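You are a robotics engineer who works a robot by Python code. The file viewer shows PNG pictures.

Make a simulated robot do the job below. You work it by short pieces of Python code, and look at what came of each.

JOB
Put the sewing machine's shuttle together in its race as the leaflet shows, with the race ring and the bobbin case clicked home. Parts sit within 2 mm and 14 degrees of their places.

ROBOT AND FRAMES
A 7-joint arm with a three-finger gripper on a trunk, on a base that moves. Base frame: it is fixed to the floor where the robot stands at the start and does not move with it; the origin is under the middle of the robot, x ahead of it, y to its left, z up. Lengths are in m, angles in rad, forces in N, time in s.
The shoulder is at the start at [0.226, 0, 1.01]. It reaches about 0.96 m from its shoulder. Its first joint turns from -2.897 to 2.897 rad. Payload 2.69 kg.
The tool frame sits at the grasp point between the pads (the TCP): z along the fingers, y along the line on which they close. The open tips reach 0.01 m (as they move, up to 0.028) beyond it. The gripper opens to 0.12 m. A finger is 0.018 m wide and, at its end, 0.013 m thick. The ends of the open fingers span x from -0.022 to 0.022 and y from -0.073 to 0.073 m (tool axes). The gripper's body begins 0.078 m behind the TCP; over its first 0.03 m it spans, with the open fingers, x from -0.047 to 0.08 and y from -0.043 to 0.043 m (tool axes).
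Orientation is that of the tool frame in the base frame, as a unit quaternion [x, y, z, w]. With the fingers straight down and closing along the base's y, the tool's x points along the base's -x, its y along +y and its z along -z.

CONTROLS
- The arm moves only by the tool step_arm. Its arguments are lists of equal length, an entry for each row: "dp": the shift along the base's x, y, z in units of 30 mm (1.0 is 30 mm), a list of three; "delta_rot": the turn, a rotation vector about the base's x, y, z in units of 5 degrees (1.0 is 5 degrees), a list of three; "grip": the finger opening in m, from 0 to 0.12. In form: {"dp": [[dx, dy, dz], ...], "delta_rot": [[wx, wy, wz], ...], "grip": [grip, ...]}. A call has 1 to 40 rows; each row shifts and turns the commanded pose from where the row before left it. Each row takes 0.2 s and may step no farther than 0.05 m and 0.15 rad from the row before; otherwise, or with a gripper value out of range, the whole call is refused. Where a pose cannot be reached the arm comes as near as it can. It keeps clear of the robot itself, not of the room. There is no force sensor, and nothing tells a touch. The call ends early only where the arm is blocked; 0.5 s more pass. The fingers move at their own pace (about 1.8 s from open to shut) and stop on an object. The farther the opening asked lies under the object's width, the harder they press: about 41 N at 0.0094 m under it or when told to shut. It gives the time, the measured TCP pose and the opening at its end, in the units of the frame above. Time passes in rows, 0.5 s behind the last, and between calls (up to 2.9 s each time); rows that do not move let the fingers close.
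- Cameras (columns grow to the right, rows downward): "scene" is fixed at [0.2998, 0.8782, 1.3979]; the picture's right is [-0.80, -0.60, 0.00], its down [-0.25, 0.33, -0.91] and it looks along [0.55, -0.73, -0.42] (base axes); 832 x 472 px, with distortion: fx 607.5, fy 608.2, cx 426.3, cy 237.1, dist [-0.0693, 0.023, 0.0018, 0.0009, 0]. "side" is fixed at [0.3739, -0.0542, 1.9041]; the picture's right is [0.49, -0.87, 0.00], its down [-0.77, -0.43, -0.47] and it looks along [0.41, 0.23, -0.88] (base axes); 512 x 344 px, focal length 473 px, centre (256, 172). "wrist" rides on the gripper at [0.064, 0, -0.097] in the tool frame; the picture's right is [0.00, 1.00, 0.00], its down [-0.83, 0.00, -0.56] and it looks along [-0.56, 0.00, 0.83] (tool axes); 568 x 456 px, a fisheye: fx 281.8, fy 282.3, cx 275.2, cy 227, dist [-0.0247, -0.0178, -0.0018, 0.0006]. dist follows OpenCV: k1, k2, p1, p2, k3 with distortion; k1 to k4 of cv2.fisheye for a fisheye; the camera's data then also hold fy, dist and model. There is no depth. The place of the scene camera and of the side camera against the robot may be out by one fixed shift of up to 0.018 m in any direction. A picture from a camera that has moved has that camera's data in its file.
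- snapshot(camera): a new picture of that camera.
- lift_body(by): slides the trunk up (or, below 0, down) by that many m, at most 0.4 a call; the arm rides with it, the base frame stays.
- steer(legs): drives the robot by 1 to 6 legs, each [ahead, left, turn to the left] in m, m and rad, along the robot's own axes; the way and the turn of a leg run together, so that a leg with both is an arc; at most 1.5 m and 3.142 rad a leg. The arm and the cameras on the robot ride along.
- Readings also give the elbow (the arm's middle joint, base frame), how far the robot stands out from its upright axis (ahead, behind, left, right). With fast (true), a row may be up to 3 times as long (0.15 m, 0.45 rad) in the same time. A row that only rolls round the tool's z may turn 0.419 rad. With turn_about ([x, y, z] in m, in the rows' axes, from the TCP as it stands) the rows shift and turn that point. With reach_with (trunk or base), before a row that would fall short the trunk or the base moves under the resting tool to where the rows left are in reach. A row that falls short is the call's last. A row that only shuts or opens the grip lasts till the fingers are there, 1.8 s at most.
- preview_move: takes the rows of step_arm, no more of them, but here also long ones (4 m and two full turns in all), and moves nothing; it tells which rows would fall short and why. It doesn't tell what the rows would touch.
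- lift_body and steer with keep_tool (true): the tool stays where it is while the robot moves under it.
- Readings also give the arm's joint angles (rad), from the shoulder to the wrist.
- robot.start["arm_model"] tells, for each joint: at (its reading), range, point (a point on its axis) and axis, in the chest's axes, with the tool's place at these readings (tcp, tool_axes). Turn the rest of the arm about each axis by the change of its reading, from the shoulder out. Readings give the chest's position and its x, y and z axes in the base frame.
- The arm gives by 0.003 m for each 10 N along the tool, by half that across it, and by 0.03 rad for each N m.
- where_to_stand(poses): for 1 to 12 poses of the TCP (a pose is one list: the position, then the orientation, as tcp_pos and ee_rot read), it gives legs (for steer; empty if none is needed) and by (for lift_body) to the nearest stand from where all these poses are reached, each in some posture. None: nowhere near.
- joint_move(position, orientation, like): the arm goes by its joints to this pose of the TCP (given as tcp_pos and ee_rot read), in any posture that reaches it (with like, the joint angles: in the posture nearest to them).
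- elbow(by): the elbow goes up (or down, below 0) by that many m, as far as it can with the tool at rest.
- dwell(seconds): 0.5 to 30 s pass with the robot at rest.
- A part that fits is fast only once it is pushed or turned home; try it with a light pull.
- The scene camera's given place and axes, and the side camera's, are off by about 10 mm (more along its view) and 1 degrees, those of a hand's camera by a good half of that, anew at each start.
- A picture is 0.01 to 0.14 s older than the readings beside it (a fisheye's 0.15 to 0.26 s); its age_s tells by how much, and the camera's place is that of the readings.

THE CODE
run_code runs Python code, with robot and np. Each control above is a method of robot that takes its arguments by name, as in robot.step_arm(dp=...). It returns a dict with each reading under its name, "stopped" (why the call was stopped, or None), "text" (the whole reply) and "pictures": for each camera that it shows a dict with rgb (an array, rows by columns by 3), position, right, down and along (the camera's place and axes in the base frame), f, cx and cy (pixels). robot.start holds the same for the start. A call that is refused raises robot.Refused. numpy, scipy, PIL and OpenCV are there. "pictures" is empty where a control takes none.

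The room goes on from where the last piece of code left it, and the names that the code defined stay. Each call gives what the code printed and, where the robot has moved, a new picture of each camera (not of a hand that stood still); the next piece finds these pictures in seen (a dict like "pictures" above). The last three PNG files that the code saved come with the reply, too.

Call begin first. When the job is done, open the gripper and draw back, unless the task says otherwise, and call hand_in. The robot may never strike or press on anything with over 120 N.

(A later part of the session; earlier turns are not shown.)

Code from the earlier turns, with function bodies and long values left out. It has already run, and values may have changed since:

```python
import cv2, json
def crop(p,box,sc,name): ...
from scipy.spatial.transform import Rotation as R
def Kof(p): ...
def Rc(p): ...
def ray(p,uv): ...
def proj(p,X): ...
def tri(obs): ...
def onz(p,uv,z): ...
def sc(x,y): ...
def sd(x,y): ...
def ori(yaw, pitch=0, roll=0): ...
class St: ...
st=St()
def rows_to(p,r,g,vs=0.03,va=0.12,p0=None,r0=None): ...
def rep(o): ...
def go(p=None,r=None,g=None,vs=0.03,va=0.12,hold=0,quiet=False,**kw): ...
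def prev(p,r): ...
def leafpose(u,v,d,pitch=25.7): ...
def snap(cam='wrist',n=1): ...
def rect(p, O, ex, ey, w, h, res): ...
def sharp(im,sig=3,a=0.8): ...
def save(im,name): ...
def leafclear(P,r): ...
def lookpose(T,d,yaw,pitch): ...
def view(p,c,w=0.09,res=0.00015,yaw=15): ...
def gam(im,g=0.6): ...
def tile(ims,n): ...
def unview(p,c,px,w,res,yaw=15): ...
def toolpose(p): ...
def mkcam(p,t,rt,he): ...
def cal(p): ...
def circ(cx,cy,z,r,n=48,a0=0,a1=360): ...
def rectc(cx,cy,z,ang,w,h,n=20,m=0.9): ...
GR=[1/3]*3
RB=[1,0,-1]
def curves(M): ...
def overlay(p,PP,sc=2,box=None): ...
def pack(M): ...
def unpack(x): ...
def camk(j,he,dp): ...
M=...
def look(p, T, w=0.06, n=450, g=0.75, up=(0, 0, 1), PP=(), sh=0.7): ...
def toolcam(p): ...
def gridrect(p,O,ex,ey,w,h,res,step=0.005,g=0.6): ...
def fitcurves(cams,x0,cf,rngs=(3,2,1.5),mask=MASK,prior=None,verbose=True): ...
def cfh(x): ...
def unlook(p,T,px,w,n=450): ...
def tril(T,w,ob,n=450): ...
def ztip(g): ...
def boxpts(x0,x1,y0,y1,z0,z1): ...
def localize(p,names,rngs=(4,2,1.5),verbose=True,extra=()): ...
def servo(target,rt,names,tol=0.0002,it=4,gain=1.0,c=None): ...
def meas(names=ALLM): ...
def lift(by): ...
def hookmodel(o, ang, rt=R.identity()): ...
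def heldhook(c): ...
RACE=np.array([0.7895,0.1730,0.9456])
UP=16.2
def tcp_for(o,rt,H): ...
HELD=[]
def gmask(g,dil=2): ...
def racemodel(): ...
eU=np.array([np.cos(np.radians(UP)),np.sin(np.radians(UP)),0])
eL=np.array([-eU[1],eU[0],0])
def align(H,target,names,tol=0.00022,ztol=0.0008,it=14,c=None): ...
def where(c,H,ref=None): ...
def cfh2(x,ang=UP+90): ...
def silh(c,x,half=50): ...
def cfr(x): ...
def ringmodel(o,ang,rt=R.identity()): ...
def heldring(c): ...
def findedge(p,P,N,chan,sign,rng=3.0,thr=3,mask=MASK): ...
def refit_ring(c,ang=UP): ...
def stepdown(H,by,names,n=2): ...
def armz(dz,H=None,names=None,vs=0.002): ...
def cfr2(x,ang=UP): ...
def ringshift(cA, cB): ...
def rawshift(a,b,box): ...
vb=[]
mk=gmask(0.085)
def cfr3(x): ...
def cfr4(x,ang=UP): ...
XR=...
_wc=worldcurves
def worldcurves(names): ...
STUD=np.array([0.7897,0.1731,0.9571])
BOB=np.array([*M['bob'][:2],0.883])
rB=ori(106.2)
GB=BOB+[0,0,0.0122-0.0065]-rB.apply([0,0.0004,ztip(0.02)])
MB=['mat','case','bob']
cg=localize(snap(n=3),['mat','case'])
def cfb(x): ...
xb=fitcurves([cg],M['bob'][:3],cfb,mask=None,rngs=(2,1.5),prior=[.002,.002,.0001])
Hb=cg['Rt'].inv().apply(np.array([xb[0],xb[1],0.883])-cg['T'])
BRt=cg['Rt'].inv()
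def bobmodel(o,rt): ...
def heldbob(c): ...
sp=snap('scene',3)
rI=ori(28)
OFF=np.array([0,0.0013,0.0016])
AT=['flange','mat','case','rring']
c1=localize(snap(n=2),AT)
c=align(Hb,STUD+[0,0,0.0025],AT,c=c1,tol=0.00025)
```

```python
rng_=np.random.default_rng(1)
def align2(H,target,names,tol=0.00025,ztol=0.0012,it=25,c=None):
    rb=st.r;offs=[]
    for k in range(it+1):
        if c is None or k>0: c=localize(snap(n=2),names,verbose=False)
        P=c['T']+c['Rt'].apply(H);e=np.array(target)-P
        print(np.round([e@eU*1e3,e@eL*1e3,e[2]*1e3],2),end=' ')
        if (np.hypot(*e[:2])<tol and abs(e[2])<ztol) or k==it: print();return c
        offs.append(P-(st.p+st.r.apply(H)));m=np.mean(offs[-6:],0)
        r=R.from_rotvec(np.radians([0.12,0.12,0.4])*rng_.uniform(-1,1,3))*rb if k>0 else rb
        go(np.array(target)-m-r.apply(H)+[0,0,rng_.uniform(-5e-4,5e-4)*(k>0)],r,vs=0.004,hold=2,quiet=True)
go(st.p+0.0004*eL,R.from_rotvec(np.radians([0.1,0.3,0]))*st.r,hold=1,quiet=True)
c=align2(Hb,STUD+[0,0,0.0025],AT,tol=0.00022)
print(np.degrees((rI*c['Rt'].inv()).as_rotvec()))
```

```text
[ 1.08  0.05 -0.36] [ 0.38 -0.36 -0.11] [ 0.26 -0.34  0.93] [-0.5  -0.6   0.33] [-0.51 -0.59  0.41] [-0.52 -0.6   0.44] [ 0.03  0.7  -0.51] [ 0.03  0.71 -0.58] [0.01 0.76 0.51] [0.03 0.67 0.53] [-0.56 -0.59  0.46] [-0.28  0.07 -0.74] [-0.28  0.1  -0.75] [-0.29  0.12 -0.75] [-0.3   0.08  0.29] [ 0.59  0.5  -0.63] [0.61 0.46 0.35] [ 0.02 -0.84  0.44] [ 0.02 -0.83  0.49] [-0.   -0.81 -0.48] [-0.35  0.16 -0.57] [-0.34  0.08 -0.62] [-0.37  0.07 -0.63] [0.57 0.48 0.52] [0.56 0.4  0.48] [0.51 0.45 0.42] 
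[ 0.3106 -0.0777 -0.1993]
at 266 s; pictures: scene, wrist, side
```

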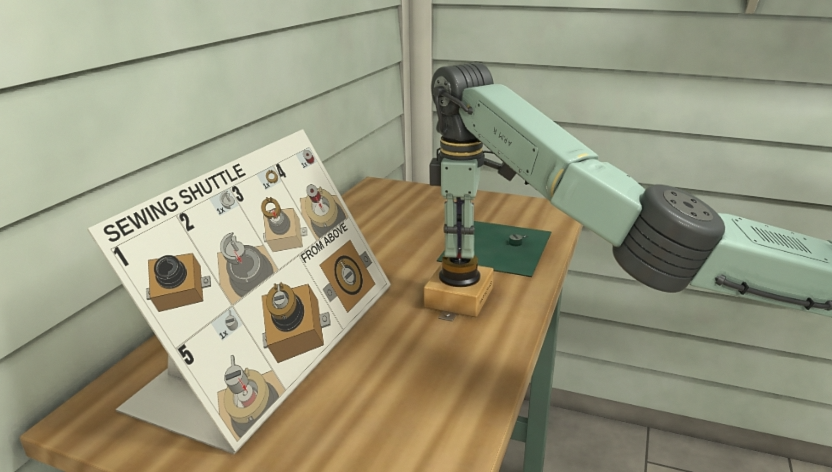

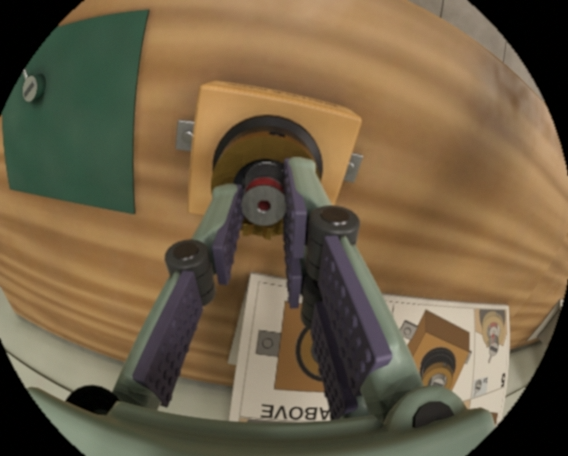

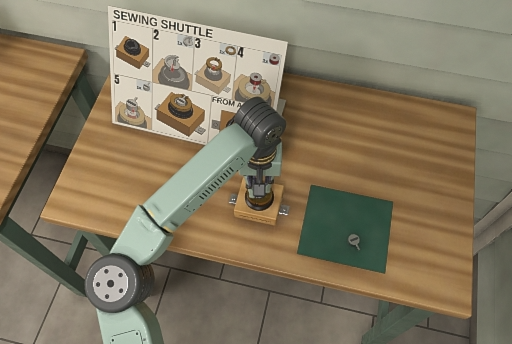

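```python
c=align2(Hb,STUD+[0,0,0.0025],AT,tol=0.0004,c=c)
def where(c,H,ref=None):
    e=c['T']+c['Rt'].apply(H)-(REF if ref is None else ref);return np.round([e@eU*1e3,e@eL*1e3,e[2]*1e3],2)
REF=STUD.copy()
def bobshift(c):
    o=c['T']+c['Rt'].apply(Hb)+[0,0,0.0122]
    x=fitcurves([c],o,lambda x:[circ(*x,0.0028,16)+([0,1,0],1,8)],mask=None,rngs=(3,1.5),prior=[.002,.002,.00001],verbose=False);return np.round(c['Rt'].inv().apply(x-o)*1e3,2)
print('lag',(c['T'][2]-st.p[2])*1e3,bobshift(c));cs=[c]
if np.hypot(*where(c,Hb)[:2])<0.45:
    for by in(-0.004,-0.003):
        c=stepdown(Hb,by,AT);print(bobshift(c));cs.append(c)
save(tile([look(k,STUD,0.06,n=600,PP=heldbob(k)) for k in cs],3),'a.png')
```

```text
[0.51 0.45 0.42] [-0.4   0.18  0.48] [ 0.01 -0.76 -0.54] [-0.27 -0.3   0.15] 
lag -1.4153095376477909 [0.24 0.26 0.  ]
by -0.004 part up/left/z [ 0.22  0.12 -2.1 ] lag z mm -1.87 tilt [-0.23 -0.12 -0.12] grip 0.02
[0.24 0.24 0.  ]
by -0.003 part up/left/z [ 0.13  0.06 -4.79] lag z mm -1.56 tilt [-0.2  -0.09 -0.12] grip 0.02
[0.28 0.25 0.  ]
at 270 s; pictures: scene, wrist, side, a.png
```

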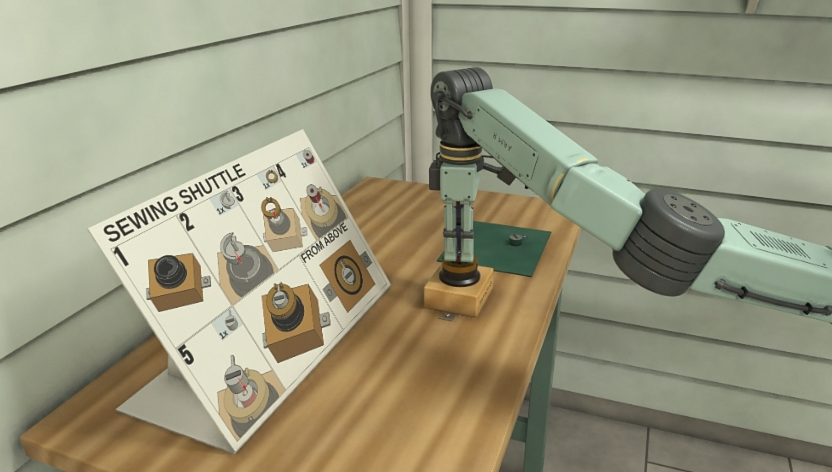

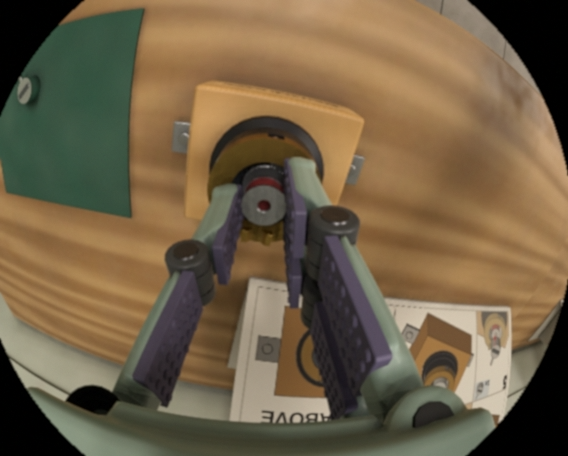

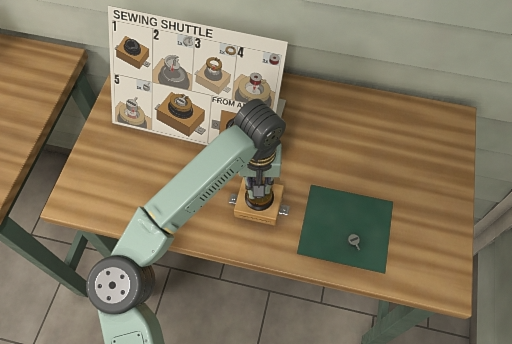

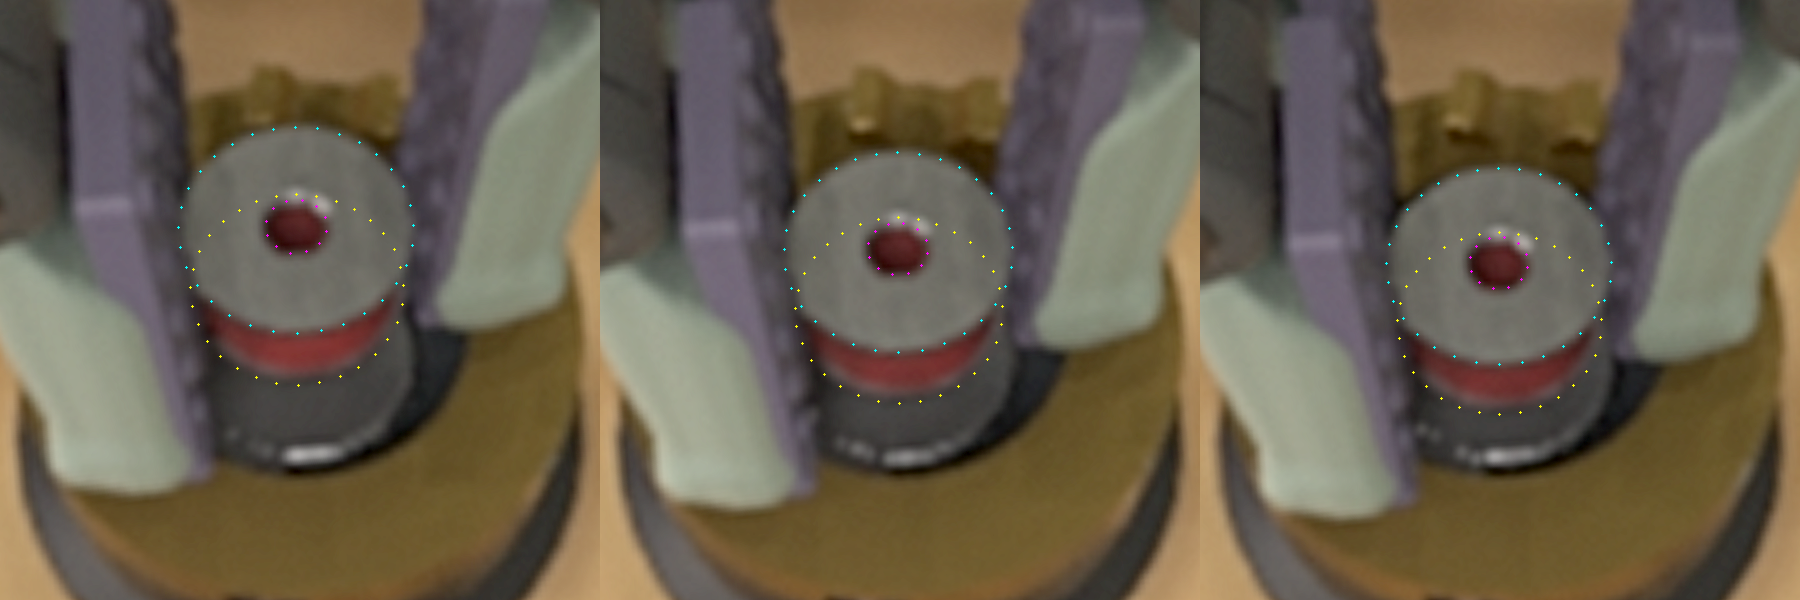

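```python
c=stepdown(Hb,-0.0033,AT);print(bobshift(c))
go(g=0.029,hold=3);HELD[:]=[]
lift(0.012);go(st.p+[0,0,0.012],vs=0.006,quiet=True);go(g=0.085,quiet=True)
vc=[]
for yw,off,dz in((16,-0.015,0.055),(16,0.04,0.052),(106,0.0,0.052)):
    a=np.radians(yw);go(RACE+[off*np.cos(a),off*np.sin(a),dz],ori(yw),hold=2,quiet=True);vc.append(localize(snap(n=3),AT))
xb=fitcurves(vc,[*STUD[:2],0.9545],lambda x:[circ(*x,0.0107,32)+(None,'any',8)],mask=mk,rngs=(2,1.5));print(xb,(xb-STUD)*1e3)
save(tile([look(k,RACE+[0,0,0.008],0.07,n=600,g=0.7,PP=[circ(*xb,0.0107,24)[0]]) for k in vc],3),'a.png')
```

```text
by -0.0033 part up/left/z [ 0.1  -0.12 -8.21] lag z mm -1.68 tilt [-0.17 -0.09 -0.1 ] grip 0.02
[0.32 0.25 0.  ]
t 272.5 tcp [0.7908 0.1728 0.9829] err mm [ 0.8 -1.8 -0.9] rot err deg [-0.21 -0.19 -0.28] grip 0.0292 stopped None
loc [0.7755 0.1671 0.9995] vs cmd mm [ 0.46 -1.78 -1.1 ] rot [ 0.01 -0.08  0.23] n [45, 24, 31, 20, 20, 30] med 0.1
loc [0.8272 0.1816 0.9957] vs cmd mm [-0.78 -2.43 -1.89] rot [-0.29  0.24  0.21] n [33, 8, 20, 20, 20, 30] med 0.09
loc [0.789  0.1723 0.9972] vs cmd mm [-0.48 -0.7  -0.44] rot [-0.74 -1.02 -0.02] n [2, 0, 32, 20, 17, 30] med 0.16
n 95 med px 0.17
[0.7895 0.173  0.9559] [-0.2258 -0.061  -1.1812]
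at 280 s; pictures: scene, wrist, side, a.png
```

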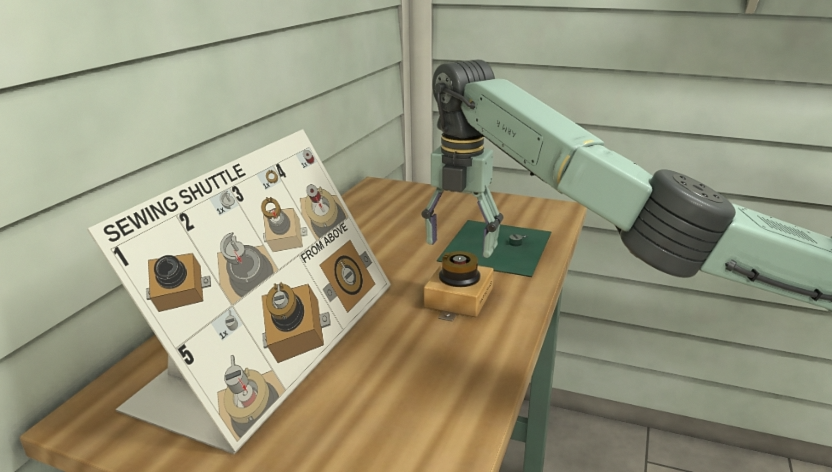

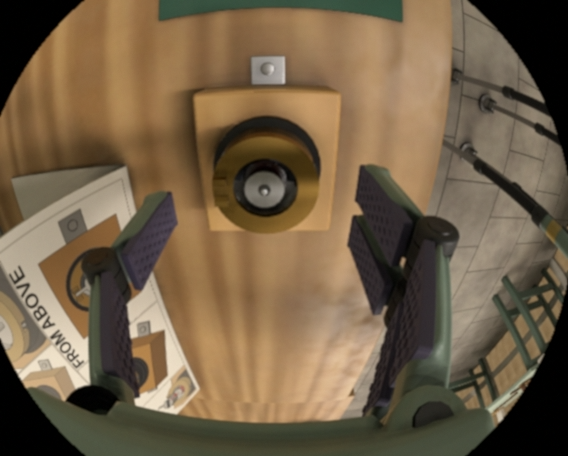

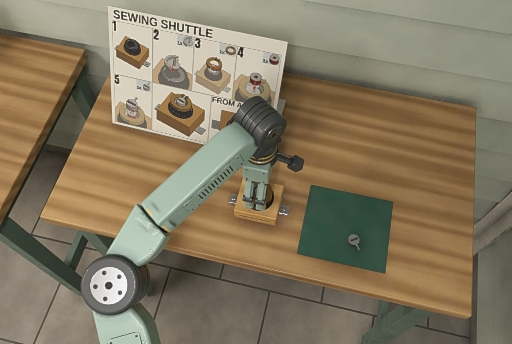

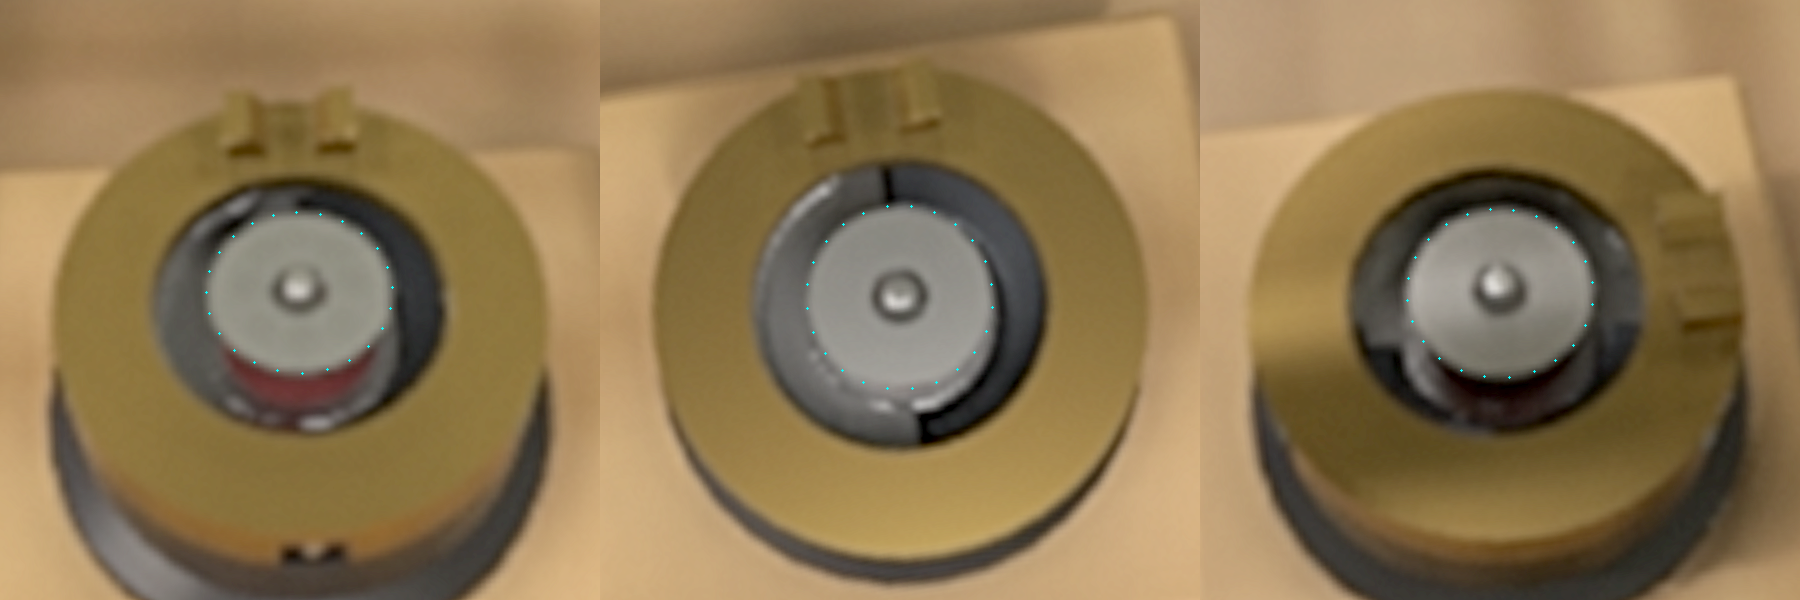

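```python
def sideview(names=('flange','mat'),dz=0.016):
    go(RACE+[0,0,0.06],ori(UP),0.12,quiet=True)
    go(RACE-0.015*eU+[0,0,0.04],ori(UP,45),quiet=True)
    go(RACE-0.015*eU+[0,0,dz],ori(UP,50),hold=2,vs=0.01,quiet=True);k=localize(snap(n=4),list(names))
    go(RACE-0.015*eU+[0,0,0.04],ori(UP,45),vs=0.01,quiet=True);go(RACE+[0,0,0.07],ori(UP),quiet=True)
    return k
k=sideview()
PP=[circ(*RACE[:2],0.9537,0.029)[0],circ(*RACE[:2],0.9545,0.0105,24)[0],circ(*RACE[:2],0.9436,0.029,30,UP+100,UP+260)[0],STUD]
save(tile([look(k,RACE+[0,0,0.005],0.07,n=900,g=0.6),look(k,RACE+[0,0,0.005],0.07,n=900,g=0.6,PP=PP)],2),'a.png')
```

```text
loc [0.7768 0.1683 0.9596] vs cmd mm [ 1.67 -0.51 -2.04] rot [-0.49 -0.16  0.2 ] n [26, 14] med 0.07
at 289 s; pictures: scene, wrist, side, a.png
```

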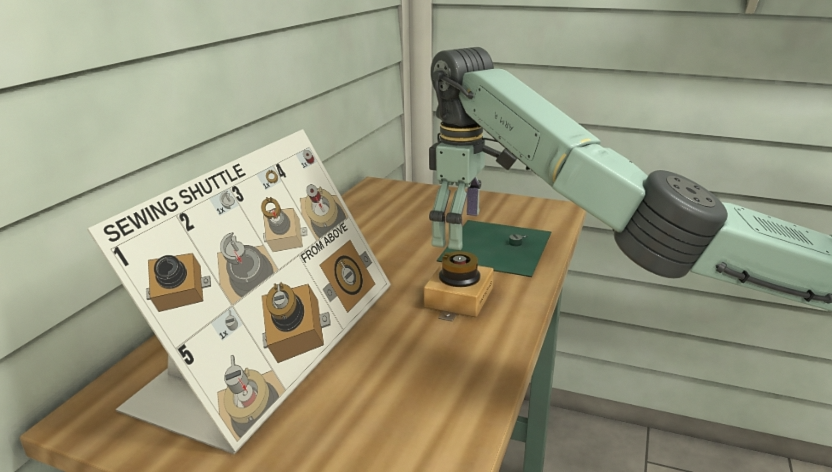

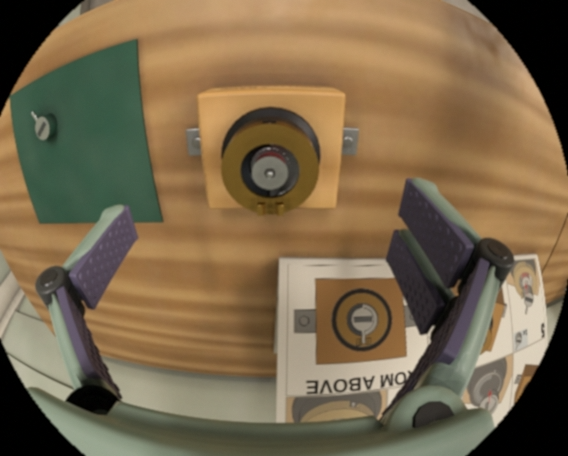

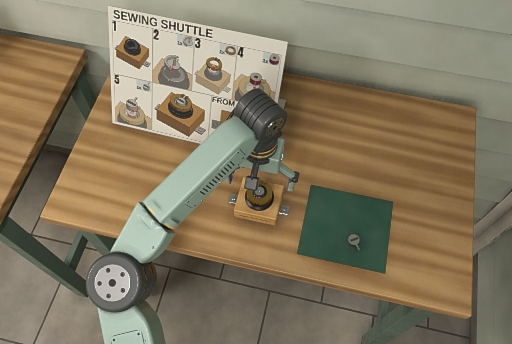

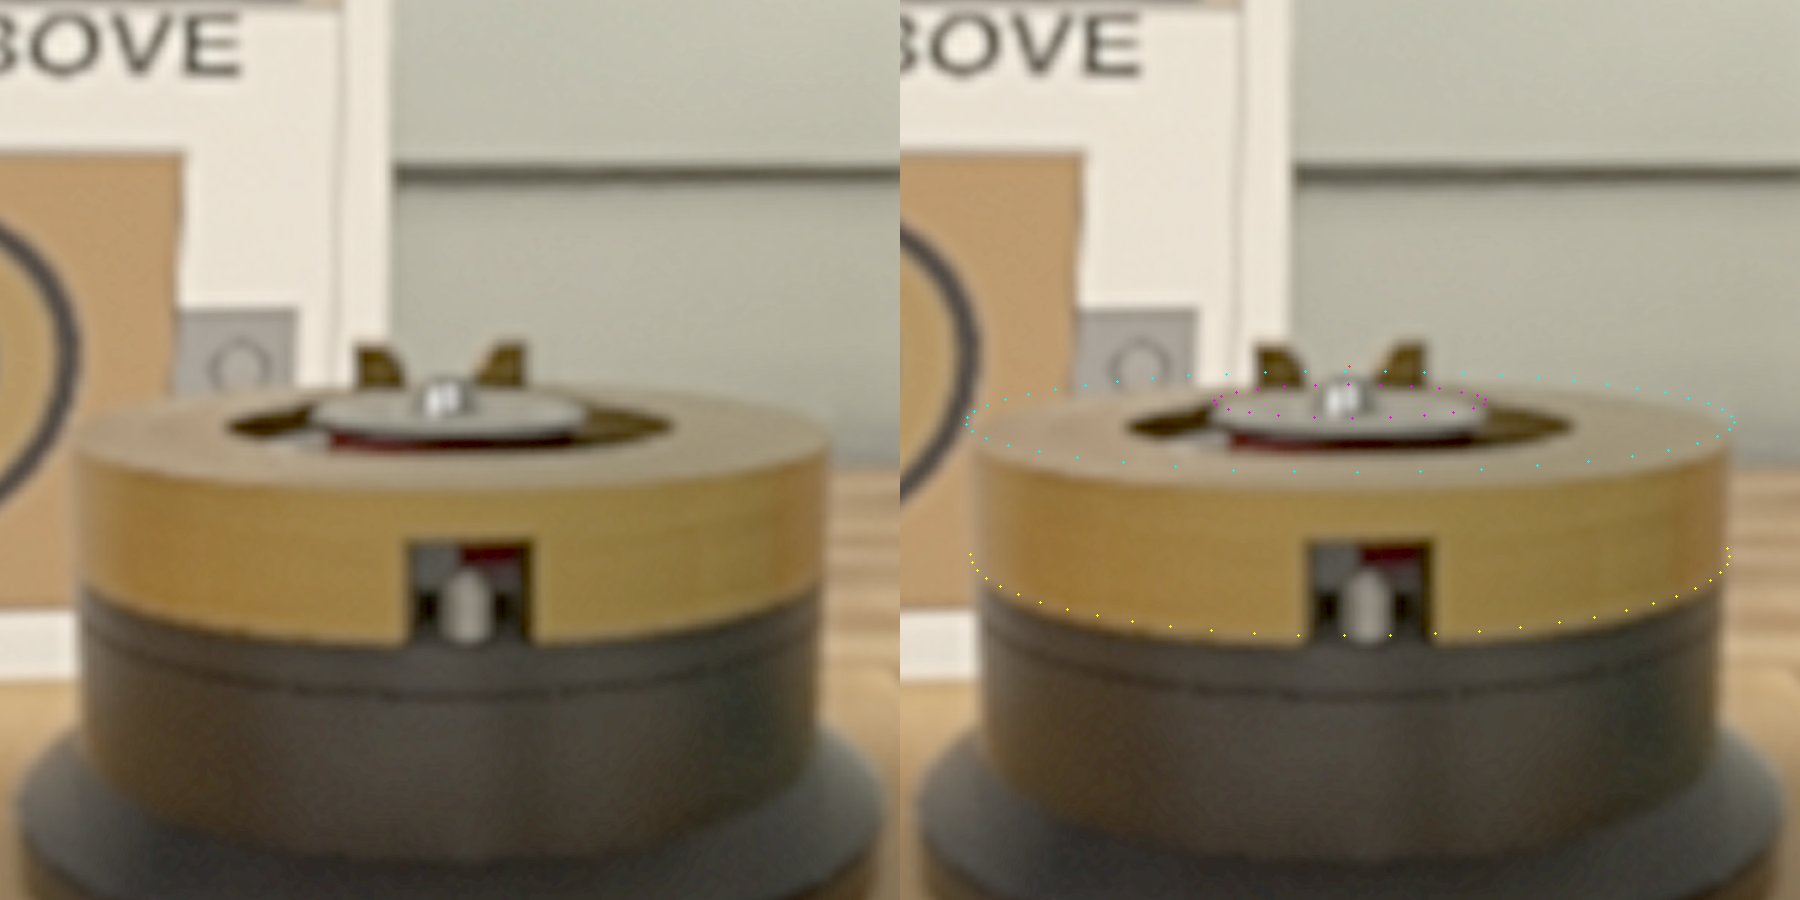

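```python
CASE=np.array([*M['case'][:2],0.883]);CANG=231.0;rC=ori(CANG)
GC=CASE+[0,0,0.0147-0.006]-rC.apply([0,0.0003,ztip(0.024)]);print(GC)
go([0.80,0.08,1.03],ori(110),0.04,quiet=True);go([GC[0],GC[1],1.0],ori(200),quiet=True);prev(GC,rC)
go(GC+[0,0,0.06],rC,quiet=True);o=go(GC+[0,0,0.025],vs=0.015,hold=2);print(o['joint angles'])
MCs=['mat','case']
c=servo(GC+[0,0,0.01],rC,MCs,it=1)
c=align2(np.zeros(3),GC,MCs,tol=0.0005,ztol=0.0005,it=10,c=c);print(np.degrees((rC*c['Rt'].inv()).as_rotvec()))
def casemodel(o,ang,rt=R.identity()):
    u=np.array([np.cos(np.radians(ang)),np.sin(np.radians(ang)),0]);l=np.array([-u[1],u[0],0])
    F=np.array([u*a+l*b+[0,0,0.0147] for a in np.linspace(0.013,0.0262,6) for b in(-0.002,0.002)])
    return [rt.apply(P)+o for P in(circ(0,0,0.0147,0.0127,32)[0],F,circ(0,0,0,0.0125,32)[0])]
save(look(c,CASE+[0,0,0.01],0.07,n=700,PP=casemodel(CASE,CANG)),'a.png')
```

```text
[ 0.8131 -0.0594  0.9195]
every row is in reach
t 298.2 tcp [ 0.816  -0.061   0.9432] err mm [ 2.9 -1.6 -1.3] rot err deg [-0.05  0.1   0.03] grip 0.0402 stopped None
[-0.576, 1.974, 1.642, 1.3, 1.161, 1.614, -1.609]
 servo err mm [ -1.35   2.09 -12.8 ] deg [-0.03 -0.24 -0.11]
 servo err mm [ 0.51 -0.15 -0.26] deg [-0.07 -0.24 -0.05]
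[  0.45  -0.29 -10.26] [-0.08  0.22 -0.41] 
[-0.1432 -0.2123 -0.0293]
at 301 s; pictures: scene, wrist, side, a.png
```

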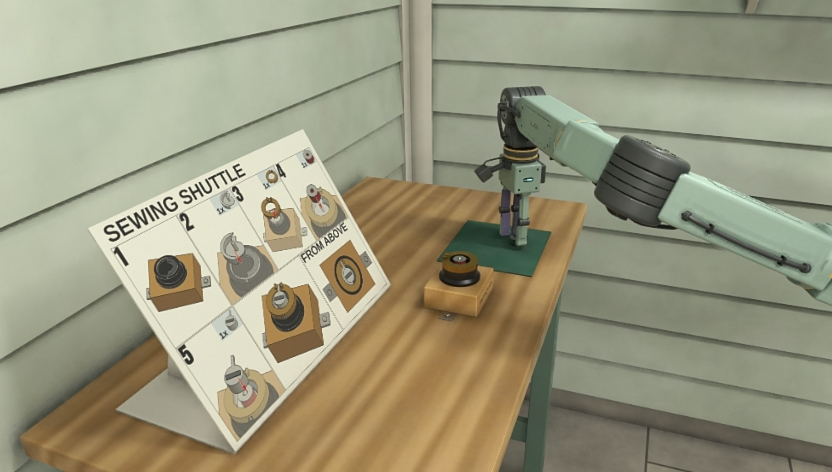

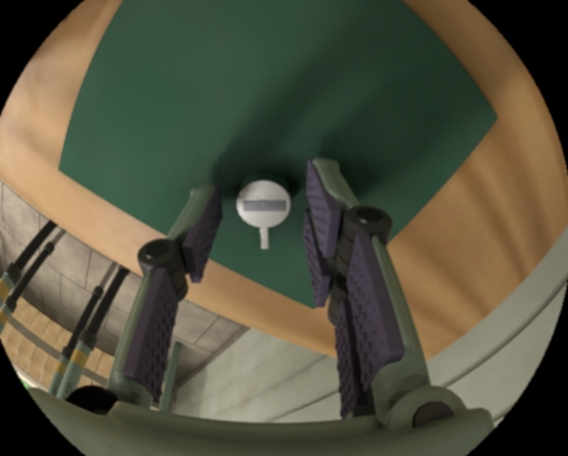

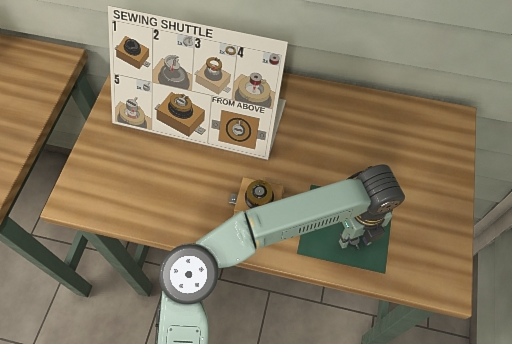

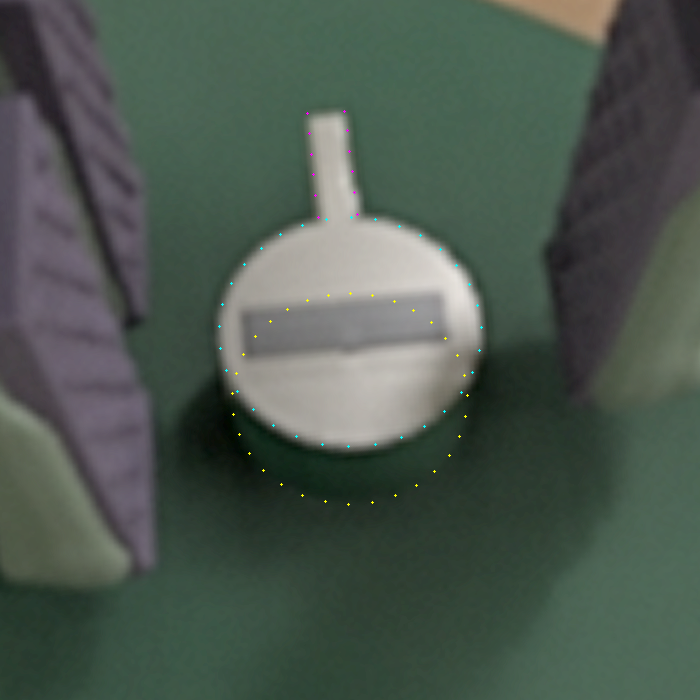

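```python
go(g=0.029,hold=1,quiet=True);go(g=0.02,hold=4)
cg=localize(snap(n=3),['mat'])
def cfc(x,z):
    u=np.array([np.cos(x[2]),np.sin(x[2]),0]);l=np.array([-u[1],u[0],0]);o=np.array([x[0],x[1],z]);t=np.linspace(0.015,0.025,8)[:,None];a=np.degrees(x[2])
    return [circ(x[0],x[1],z,0.0127,12,a+18,a+65)+(None,'any',8),circ(x[0],x[1],z,0.0127,12,a-65,a-18)+(None,'any',8),circ(x[0],x[1],z,0.0127,24,a+115,a+245)+(None,'any',8),
            (o+t*u+0.002*l,np.tile(l,(8,1)),None,'any',8),(o+t*u-0.002*l,np.tile(-l,(8,1)),None,'any',8)]
xc=fitcurves([cg],[*CASE[:2],np.radians(CANG)],lambda x:cfc(x,0.8977),mask=None,rngs=(2,1.5));print((xc[:2]-CASE[:2])*1e3,np.degrees(xc[2]))
CANG=np.degrees(xc[2]);Hc=cg['Rt'].inv().apply(np.array([xc[0],xc[1],0.883])-cg['T']);CRt=cg['Rt'].inv();print(Hc)
def heldcase(c): return casemodel(c['T']+c['Rt'].apply(Hc),CANG,c['Rt']*CRt)
cm=casemodel(Hc,CANG,CRt);HELD[:]=[np.vstack([cm[0],cm[2]]),cm[1]]
go(st.p+[0,0,0.025],vs=0.005,hold=2);c=localize(snap(n=3),['mat'])
save(tile([look(k,k['T']+k['Rt'].apply(Hc)+[0,0,0.012],0.06,n=700,PP=heldcase(k)) for k in(cg,c)],2),'a.png')
```

```text
t 303.2 tcp [ 0.8132 -0.059   0.92  ] err mm [ 0.9 -1.5 -1.4] rot err deg [ 0.35  0.03 -0.07] grip 0.0242 stopped None
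loc [ 0.8133 -0.0595  0.9193] vs cmd mm [ 1.01 -2.01 -2.08] rot [0.38 0.02 0.04] n [56] med 0.09
n 64 med px 0.1
[ 0.0433 -0.1368] 230.9578701022112
[-0.0004  0.0003  0.0363]
t 304.7 tcp [ 0.8142 -0.0591  0.9459] err mm [ 1.9 -1.6 -0.5] rot err deg [ 0.35  0.03 -0.07] grip 0.0242 stopped None
loc [ 0.8136 -0.06    0.9447] vs cmd mm [ 1.38 -2.48 -1.73] rot [0.35 0.03 0.04] n [54] med 0.06
at 305 s; pictures: scene, wrist, side, a.png
```

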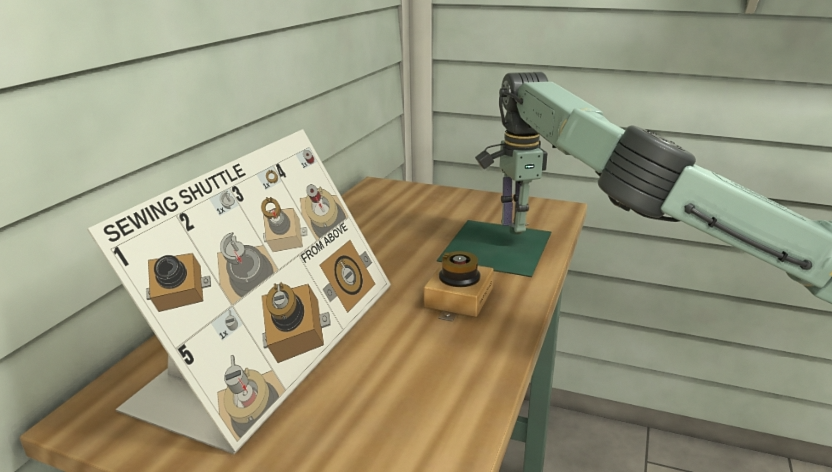

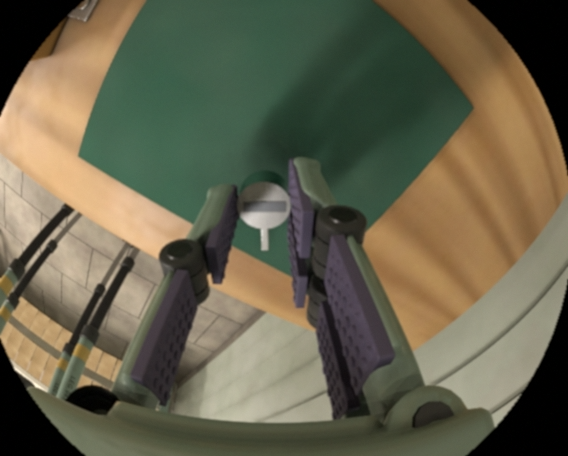

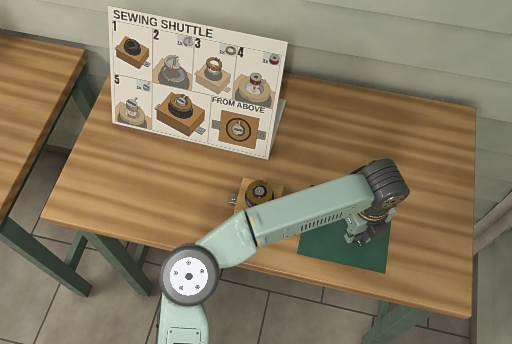

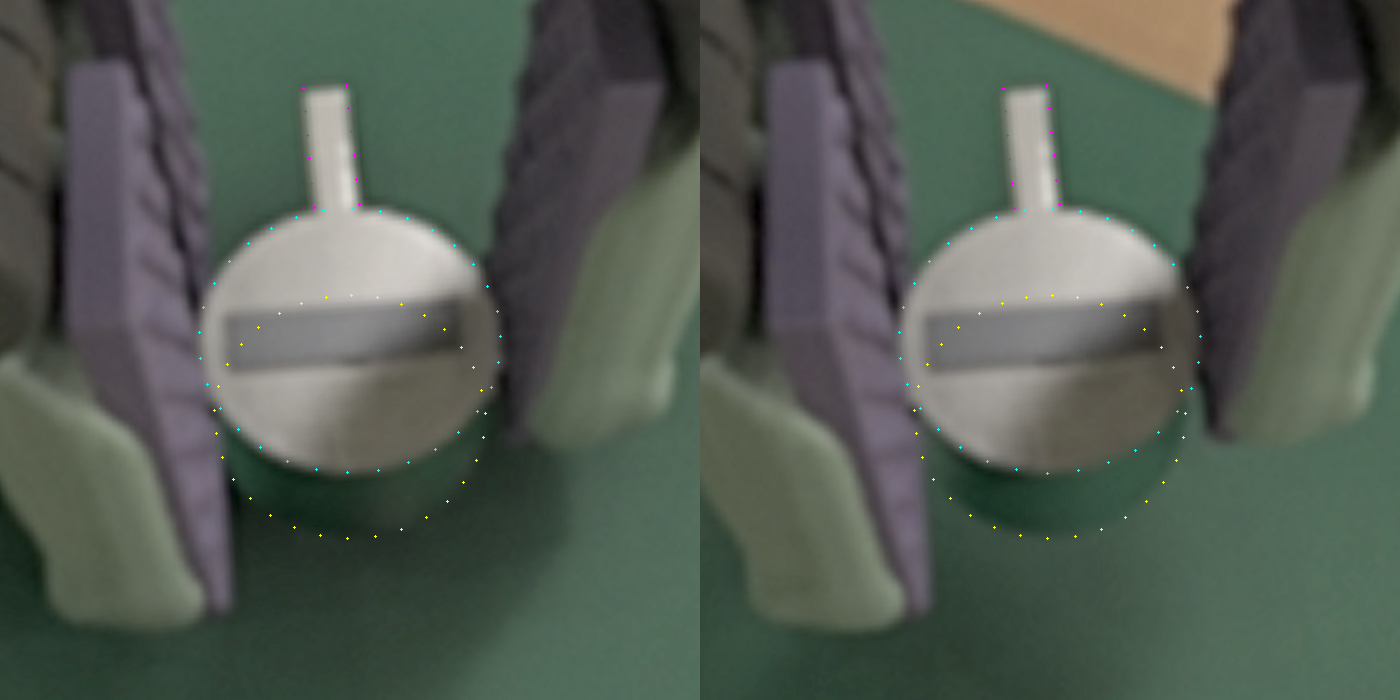

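```python
go([st.p[0],st.p[1],1.03],vs=0.02,quiet=True);go([0.80,0.05,1.04],ori(120),quiet=True)
rI=ori(UP);REF=np.array([0.7896,0.17305,0.9545])
go(tcp_for(REF+[0,0,0.028],rI,Hc)+OFF,rI,vs=0.02,hold=2)
AT=['flange','mat','rring']
def caseang(c):
    v=(c['Rt']*CRt).apply([np.cos(np.radians(CANG)),np.sin(np.radians(CANG)),0]);ax=(c['Rt']*CRt).apply([0,0,1]);return round(np.degrees(np.arctan2(v[1],v[0])),2),np.round(np.degrees(ax[:2]),2)
c1=localize(snap(n=2),AT);print(where(c1,Hc),caseang(c1))
c=align2(Hc,REF+[0,0,0.004],AT,c=c1,tol=0.0003);print(caseang(c))
save(tile([look(k,REF+[0,0,0.008],0.08,n=800,PP=heldcase(k)+[circ(*REF,0.0107,24)[0]]) for k in(c1,c)],2),'a.png')
```

```text
t 313.7 tcp [0.792  0.1715 1.0188] err mm [ 2.7 -2.5 -1.6] rot err deg [-0.34 -0.05  0.13] grip 0.0242 stopped None
loc [0.7905 0.1713 1.0201] vs cmd mm [ 1.22 -2.66 -0.34] rot [-0.39 -0.02  0.25] n [58, 24, 0, 3, 25] med 0.07
[ 0.73 -1.89 29.25] (np.float64(16.37), array([-0.42,  0.2 ]))
[ -0.73   1.89 -25.25] [0.37 0.25 0.1 ] [ 0.12 -0.07  1.52] [ 0.26 -0.02  0.92] 
(np.float64(16.17), array([-0.45, -0.33]))
at 317 s; pictures: scene, wrist, side, a.png
```

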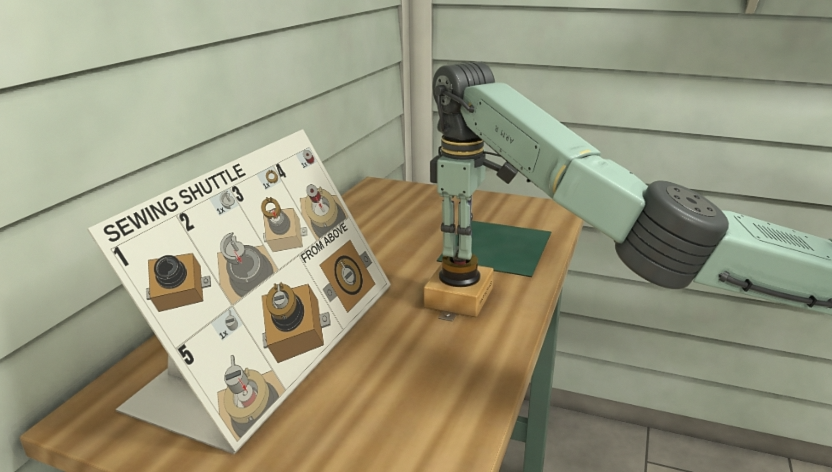

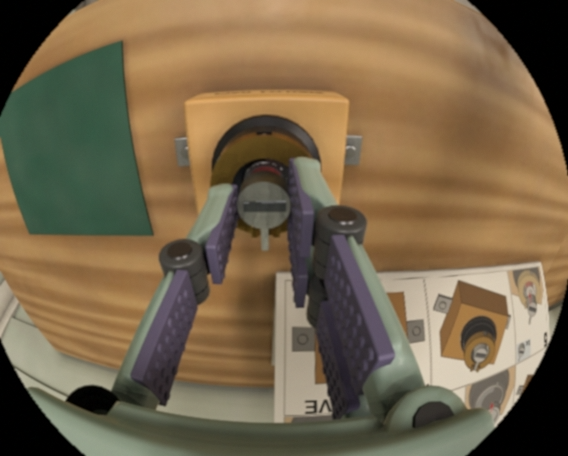

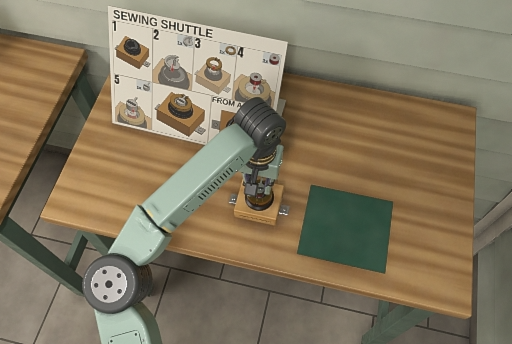

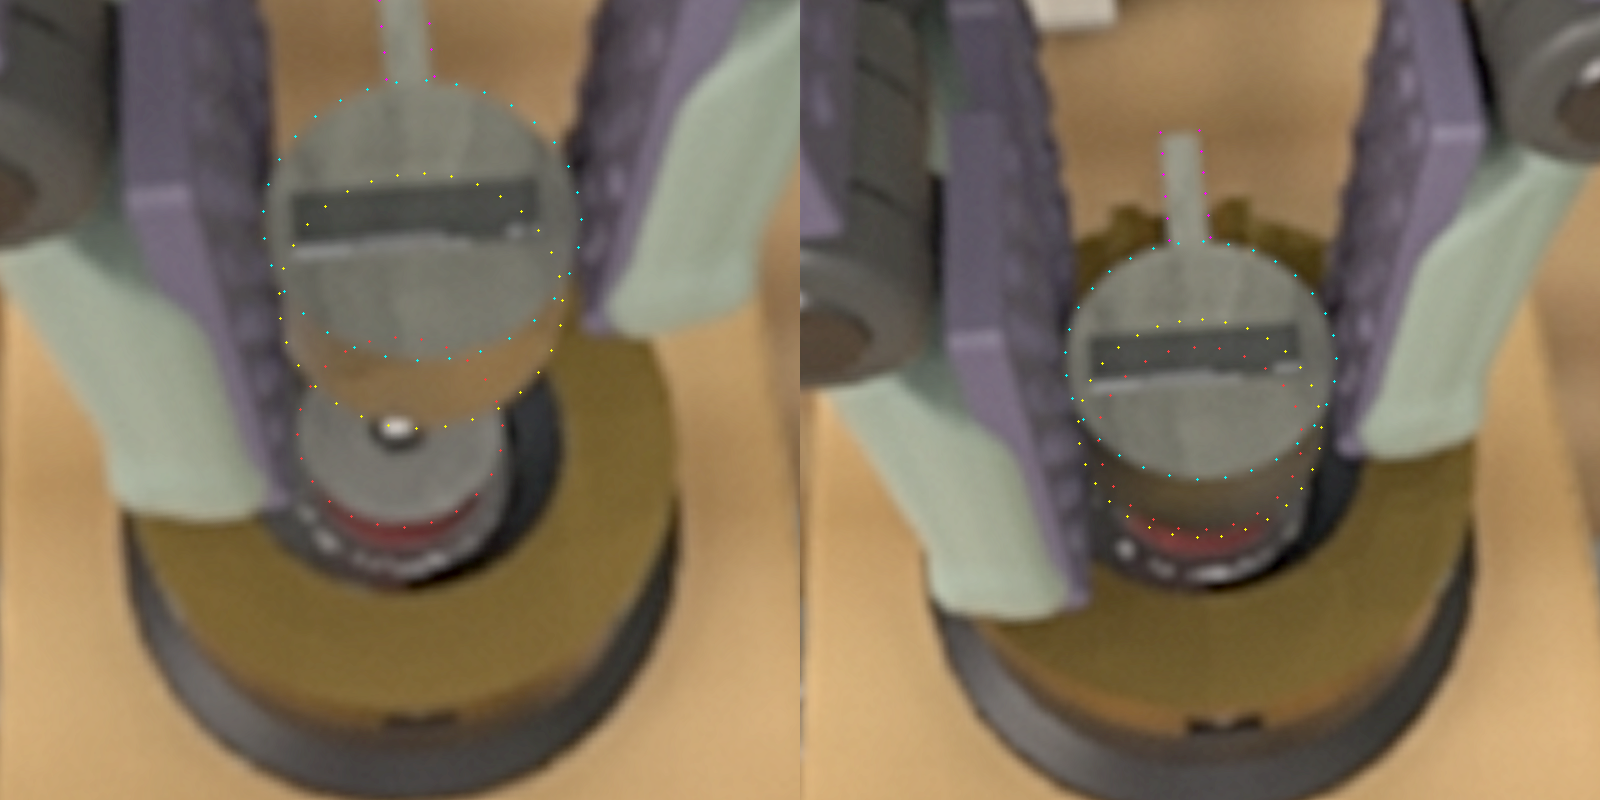

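```python
def caseshift(c):
    o=c['T']+c['Rt'].apply(Hc)+(c['Rt']*CRt).apply([0,0,0.0147])
    x=fitcurves([c],[o[0],o[1],np.radians(caseang(c)[0])],lambda x:cfc(x,o[2]),mask=None,rngs=(2.5,1.5),verbose=False);return np.round((x[:2]-o[:2])*1e3,2),round(np.degrees(x[2]),1)
lag0=(c['T'][2]-st.p[2])*1e3;print('lag',lag0,caseshift(c));cs=[]
for by in(-0.0045,-0.0035,-0.0035):
    c=stepdown(Hc,by,AT);print(caseshift(c));cs.append(c)
    if (c['T'][2]-st.p[2])*1e3>lag0+1.2: print('resistance');break
save(tile([look(k,REF+[0,0,0.005],0.07,n=600,PP=heldcase(k)) for k in cs],3),'a.png')
```

```text
lag -1.3037935504134346 (array([0.01, 0.03]), np.float64(16.3))
by -0.0045 part up/left/z [-0.47 -0.23 -1.13] lag z mm -1.02 tilt [-0.1   0.27  0.37] grip 0.0242
(array([0.01, 0.04]), np.float64(16.9))
by -0.0035 part up/left/z [-0.47 -0.24 -4.19] lag z mm -0.57 tilt [-0.08  0.22  0.37] grip 0.0242
(array([-0.01,  0.03]), np.float64(16.9))
by -0.0035 part up/left/z [-0.59 -0.12 -8.06] lag z mm -0.95 tilt [-0.08  0.21  0.35] grip 0.0242
(array([-0.03,  0.05]), np.float64(16.9))
at 321 s; pictures: scene, wrist, side, a.png
```

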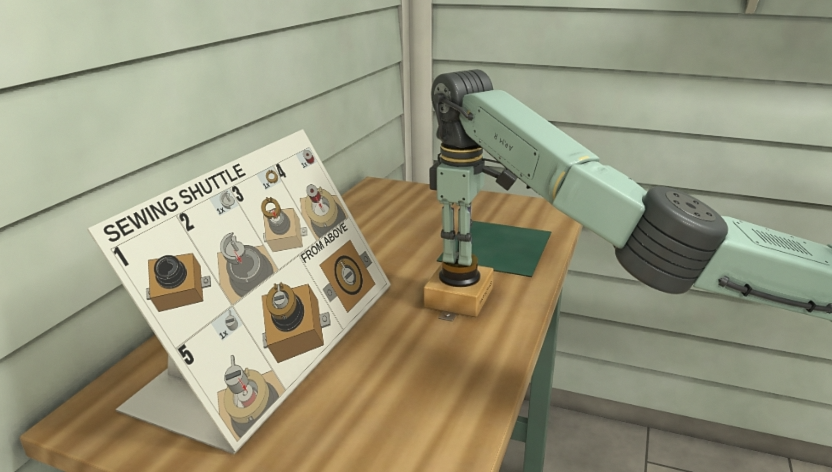

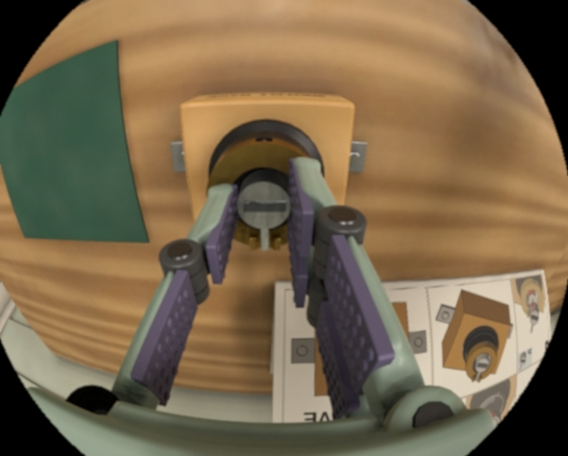

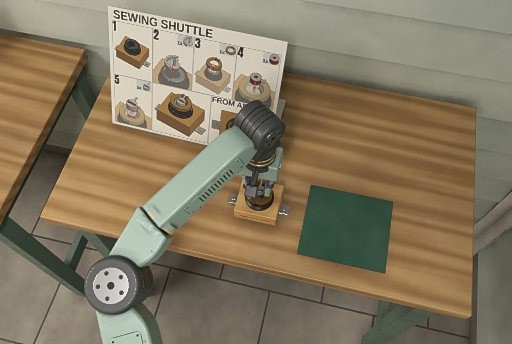

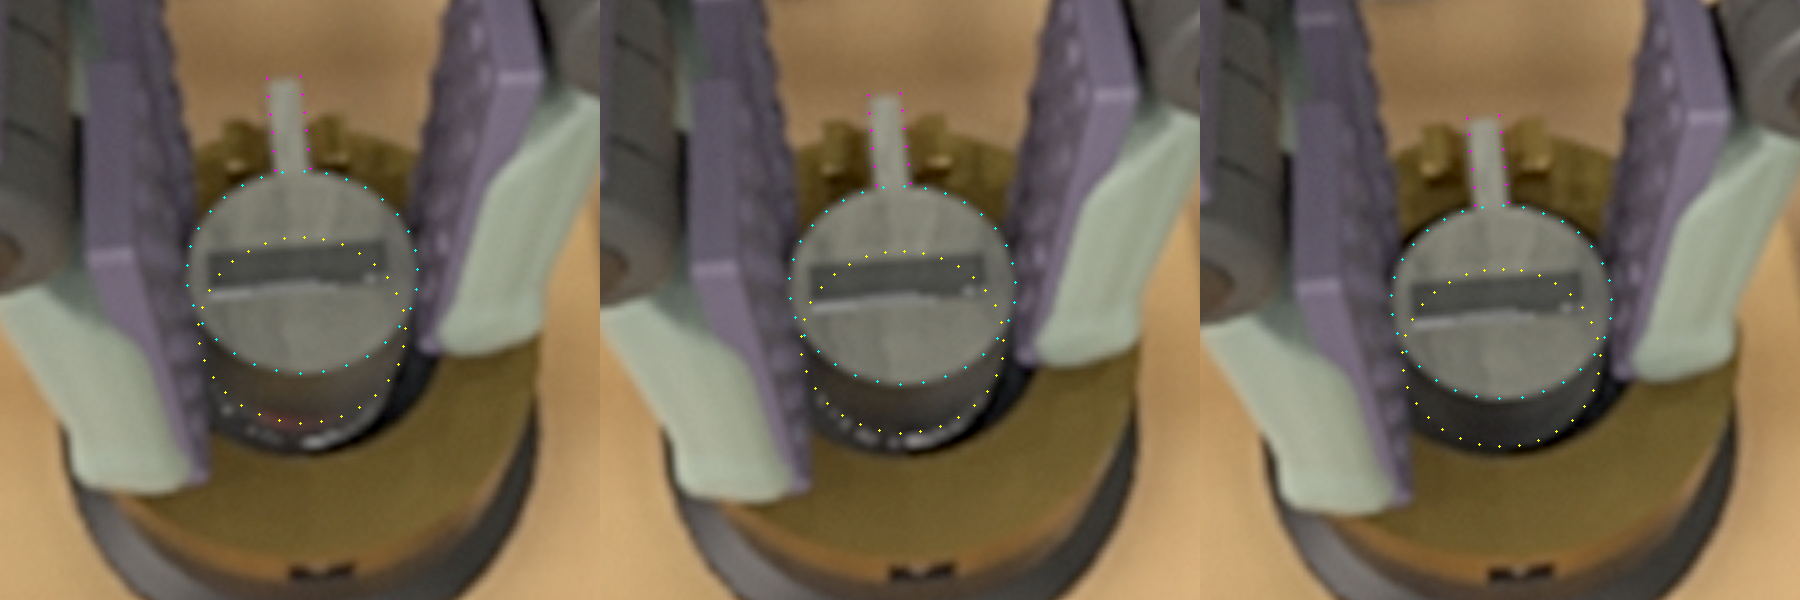

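```python
go(st.p+[0,0,-0.001]+0.0004*eU,hold=1,quiet=True);c=localize(snap(n=2),AT);print(where(c,Hc))
go(g=0.034,hold=3);HELD[:]=[]
c=localize(snap(n=2),AT)
lift(0.0115);go(st.p+[0,0,0.012],vs=0.006,quiet=True);go(g=0.085,quiet=True)
def casefit():
    vd=[]
    for yw,off,dz in((16,-0.02,0.055),(16,0.04,0.055)):
        a=np.radians(yw);go(RACE+[off*np.cos(a),off*np.sin(a),dz],ori(yw),0.085,hold=2,quiet=True);vd.append(localize(snap(n=3),AT))
    x=fitcurves(vd,[*REF[:2],np.radians(UP),0.958],lambda x:cfc(x[:3],x[3]),mask=mk,rngs=(3,2,1.5));print('case',(x[:2]-RACE[:2])*1e3,np.degrees(x[2]),x[3])
    return vd,x
vd,xcs=casefit();k0=sideview()
save(tile([look(k,RACE+[0,0,0.008],0.07,n=800,g=0.7) for k in vd+[k0]],2),'a.png')
```

```text
loc [0.789  0.1724 0.9827] vs cmd mm [ 0.33 -3.44  0.01] rot [-0.11  0.25  0.36] n [45, 22, 0, 1, 15] med 0.08
[-0.56 -0.18 -8.1 ]
t 322.2 tcp [0.7895 0.1729 0.9811] err mm [ 0.8 -3.  -1.6] rot err deg [-0.12  0.37  0.08] grip 0.0334 stopped None
loc [0.7899 0.173  0.9815] vs cmd mm [ 1.21 -2.92 -1.18] rot [-0.13  0.28  0.35] n [44, 24, 2, 5, 21] med 0.09
loc [0.7705 0.165  0.9992] vs cmd mm [ 0.18 -2.51 -1.42] rot [ 0.22 -0.29  0.2 ] n [45, 29, 20, 20, 30] med 0.09
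loc [0.8263 0.1801 0.9989] vs cmd mm [-1.69 -3.91 -1.74] rot [-0.08  0.12  0.13] n [35, 21, 20, 20, 30] med 0.09
n 127 med px 0.15
case [-0.3303  0.4366] 12.90999171319184 0.9582568372594485
loc [0.7765 0.166  0.9598] vs cmd mm [ 1.43 -2.78 -1.76] rot [-0.39 -0.22  0.12] n [27, 14] med 0.08
at 333 s; pictures: scene, wrist, side, a.png
```

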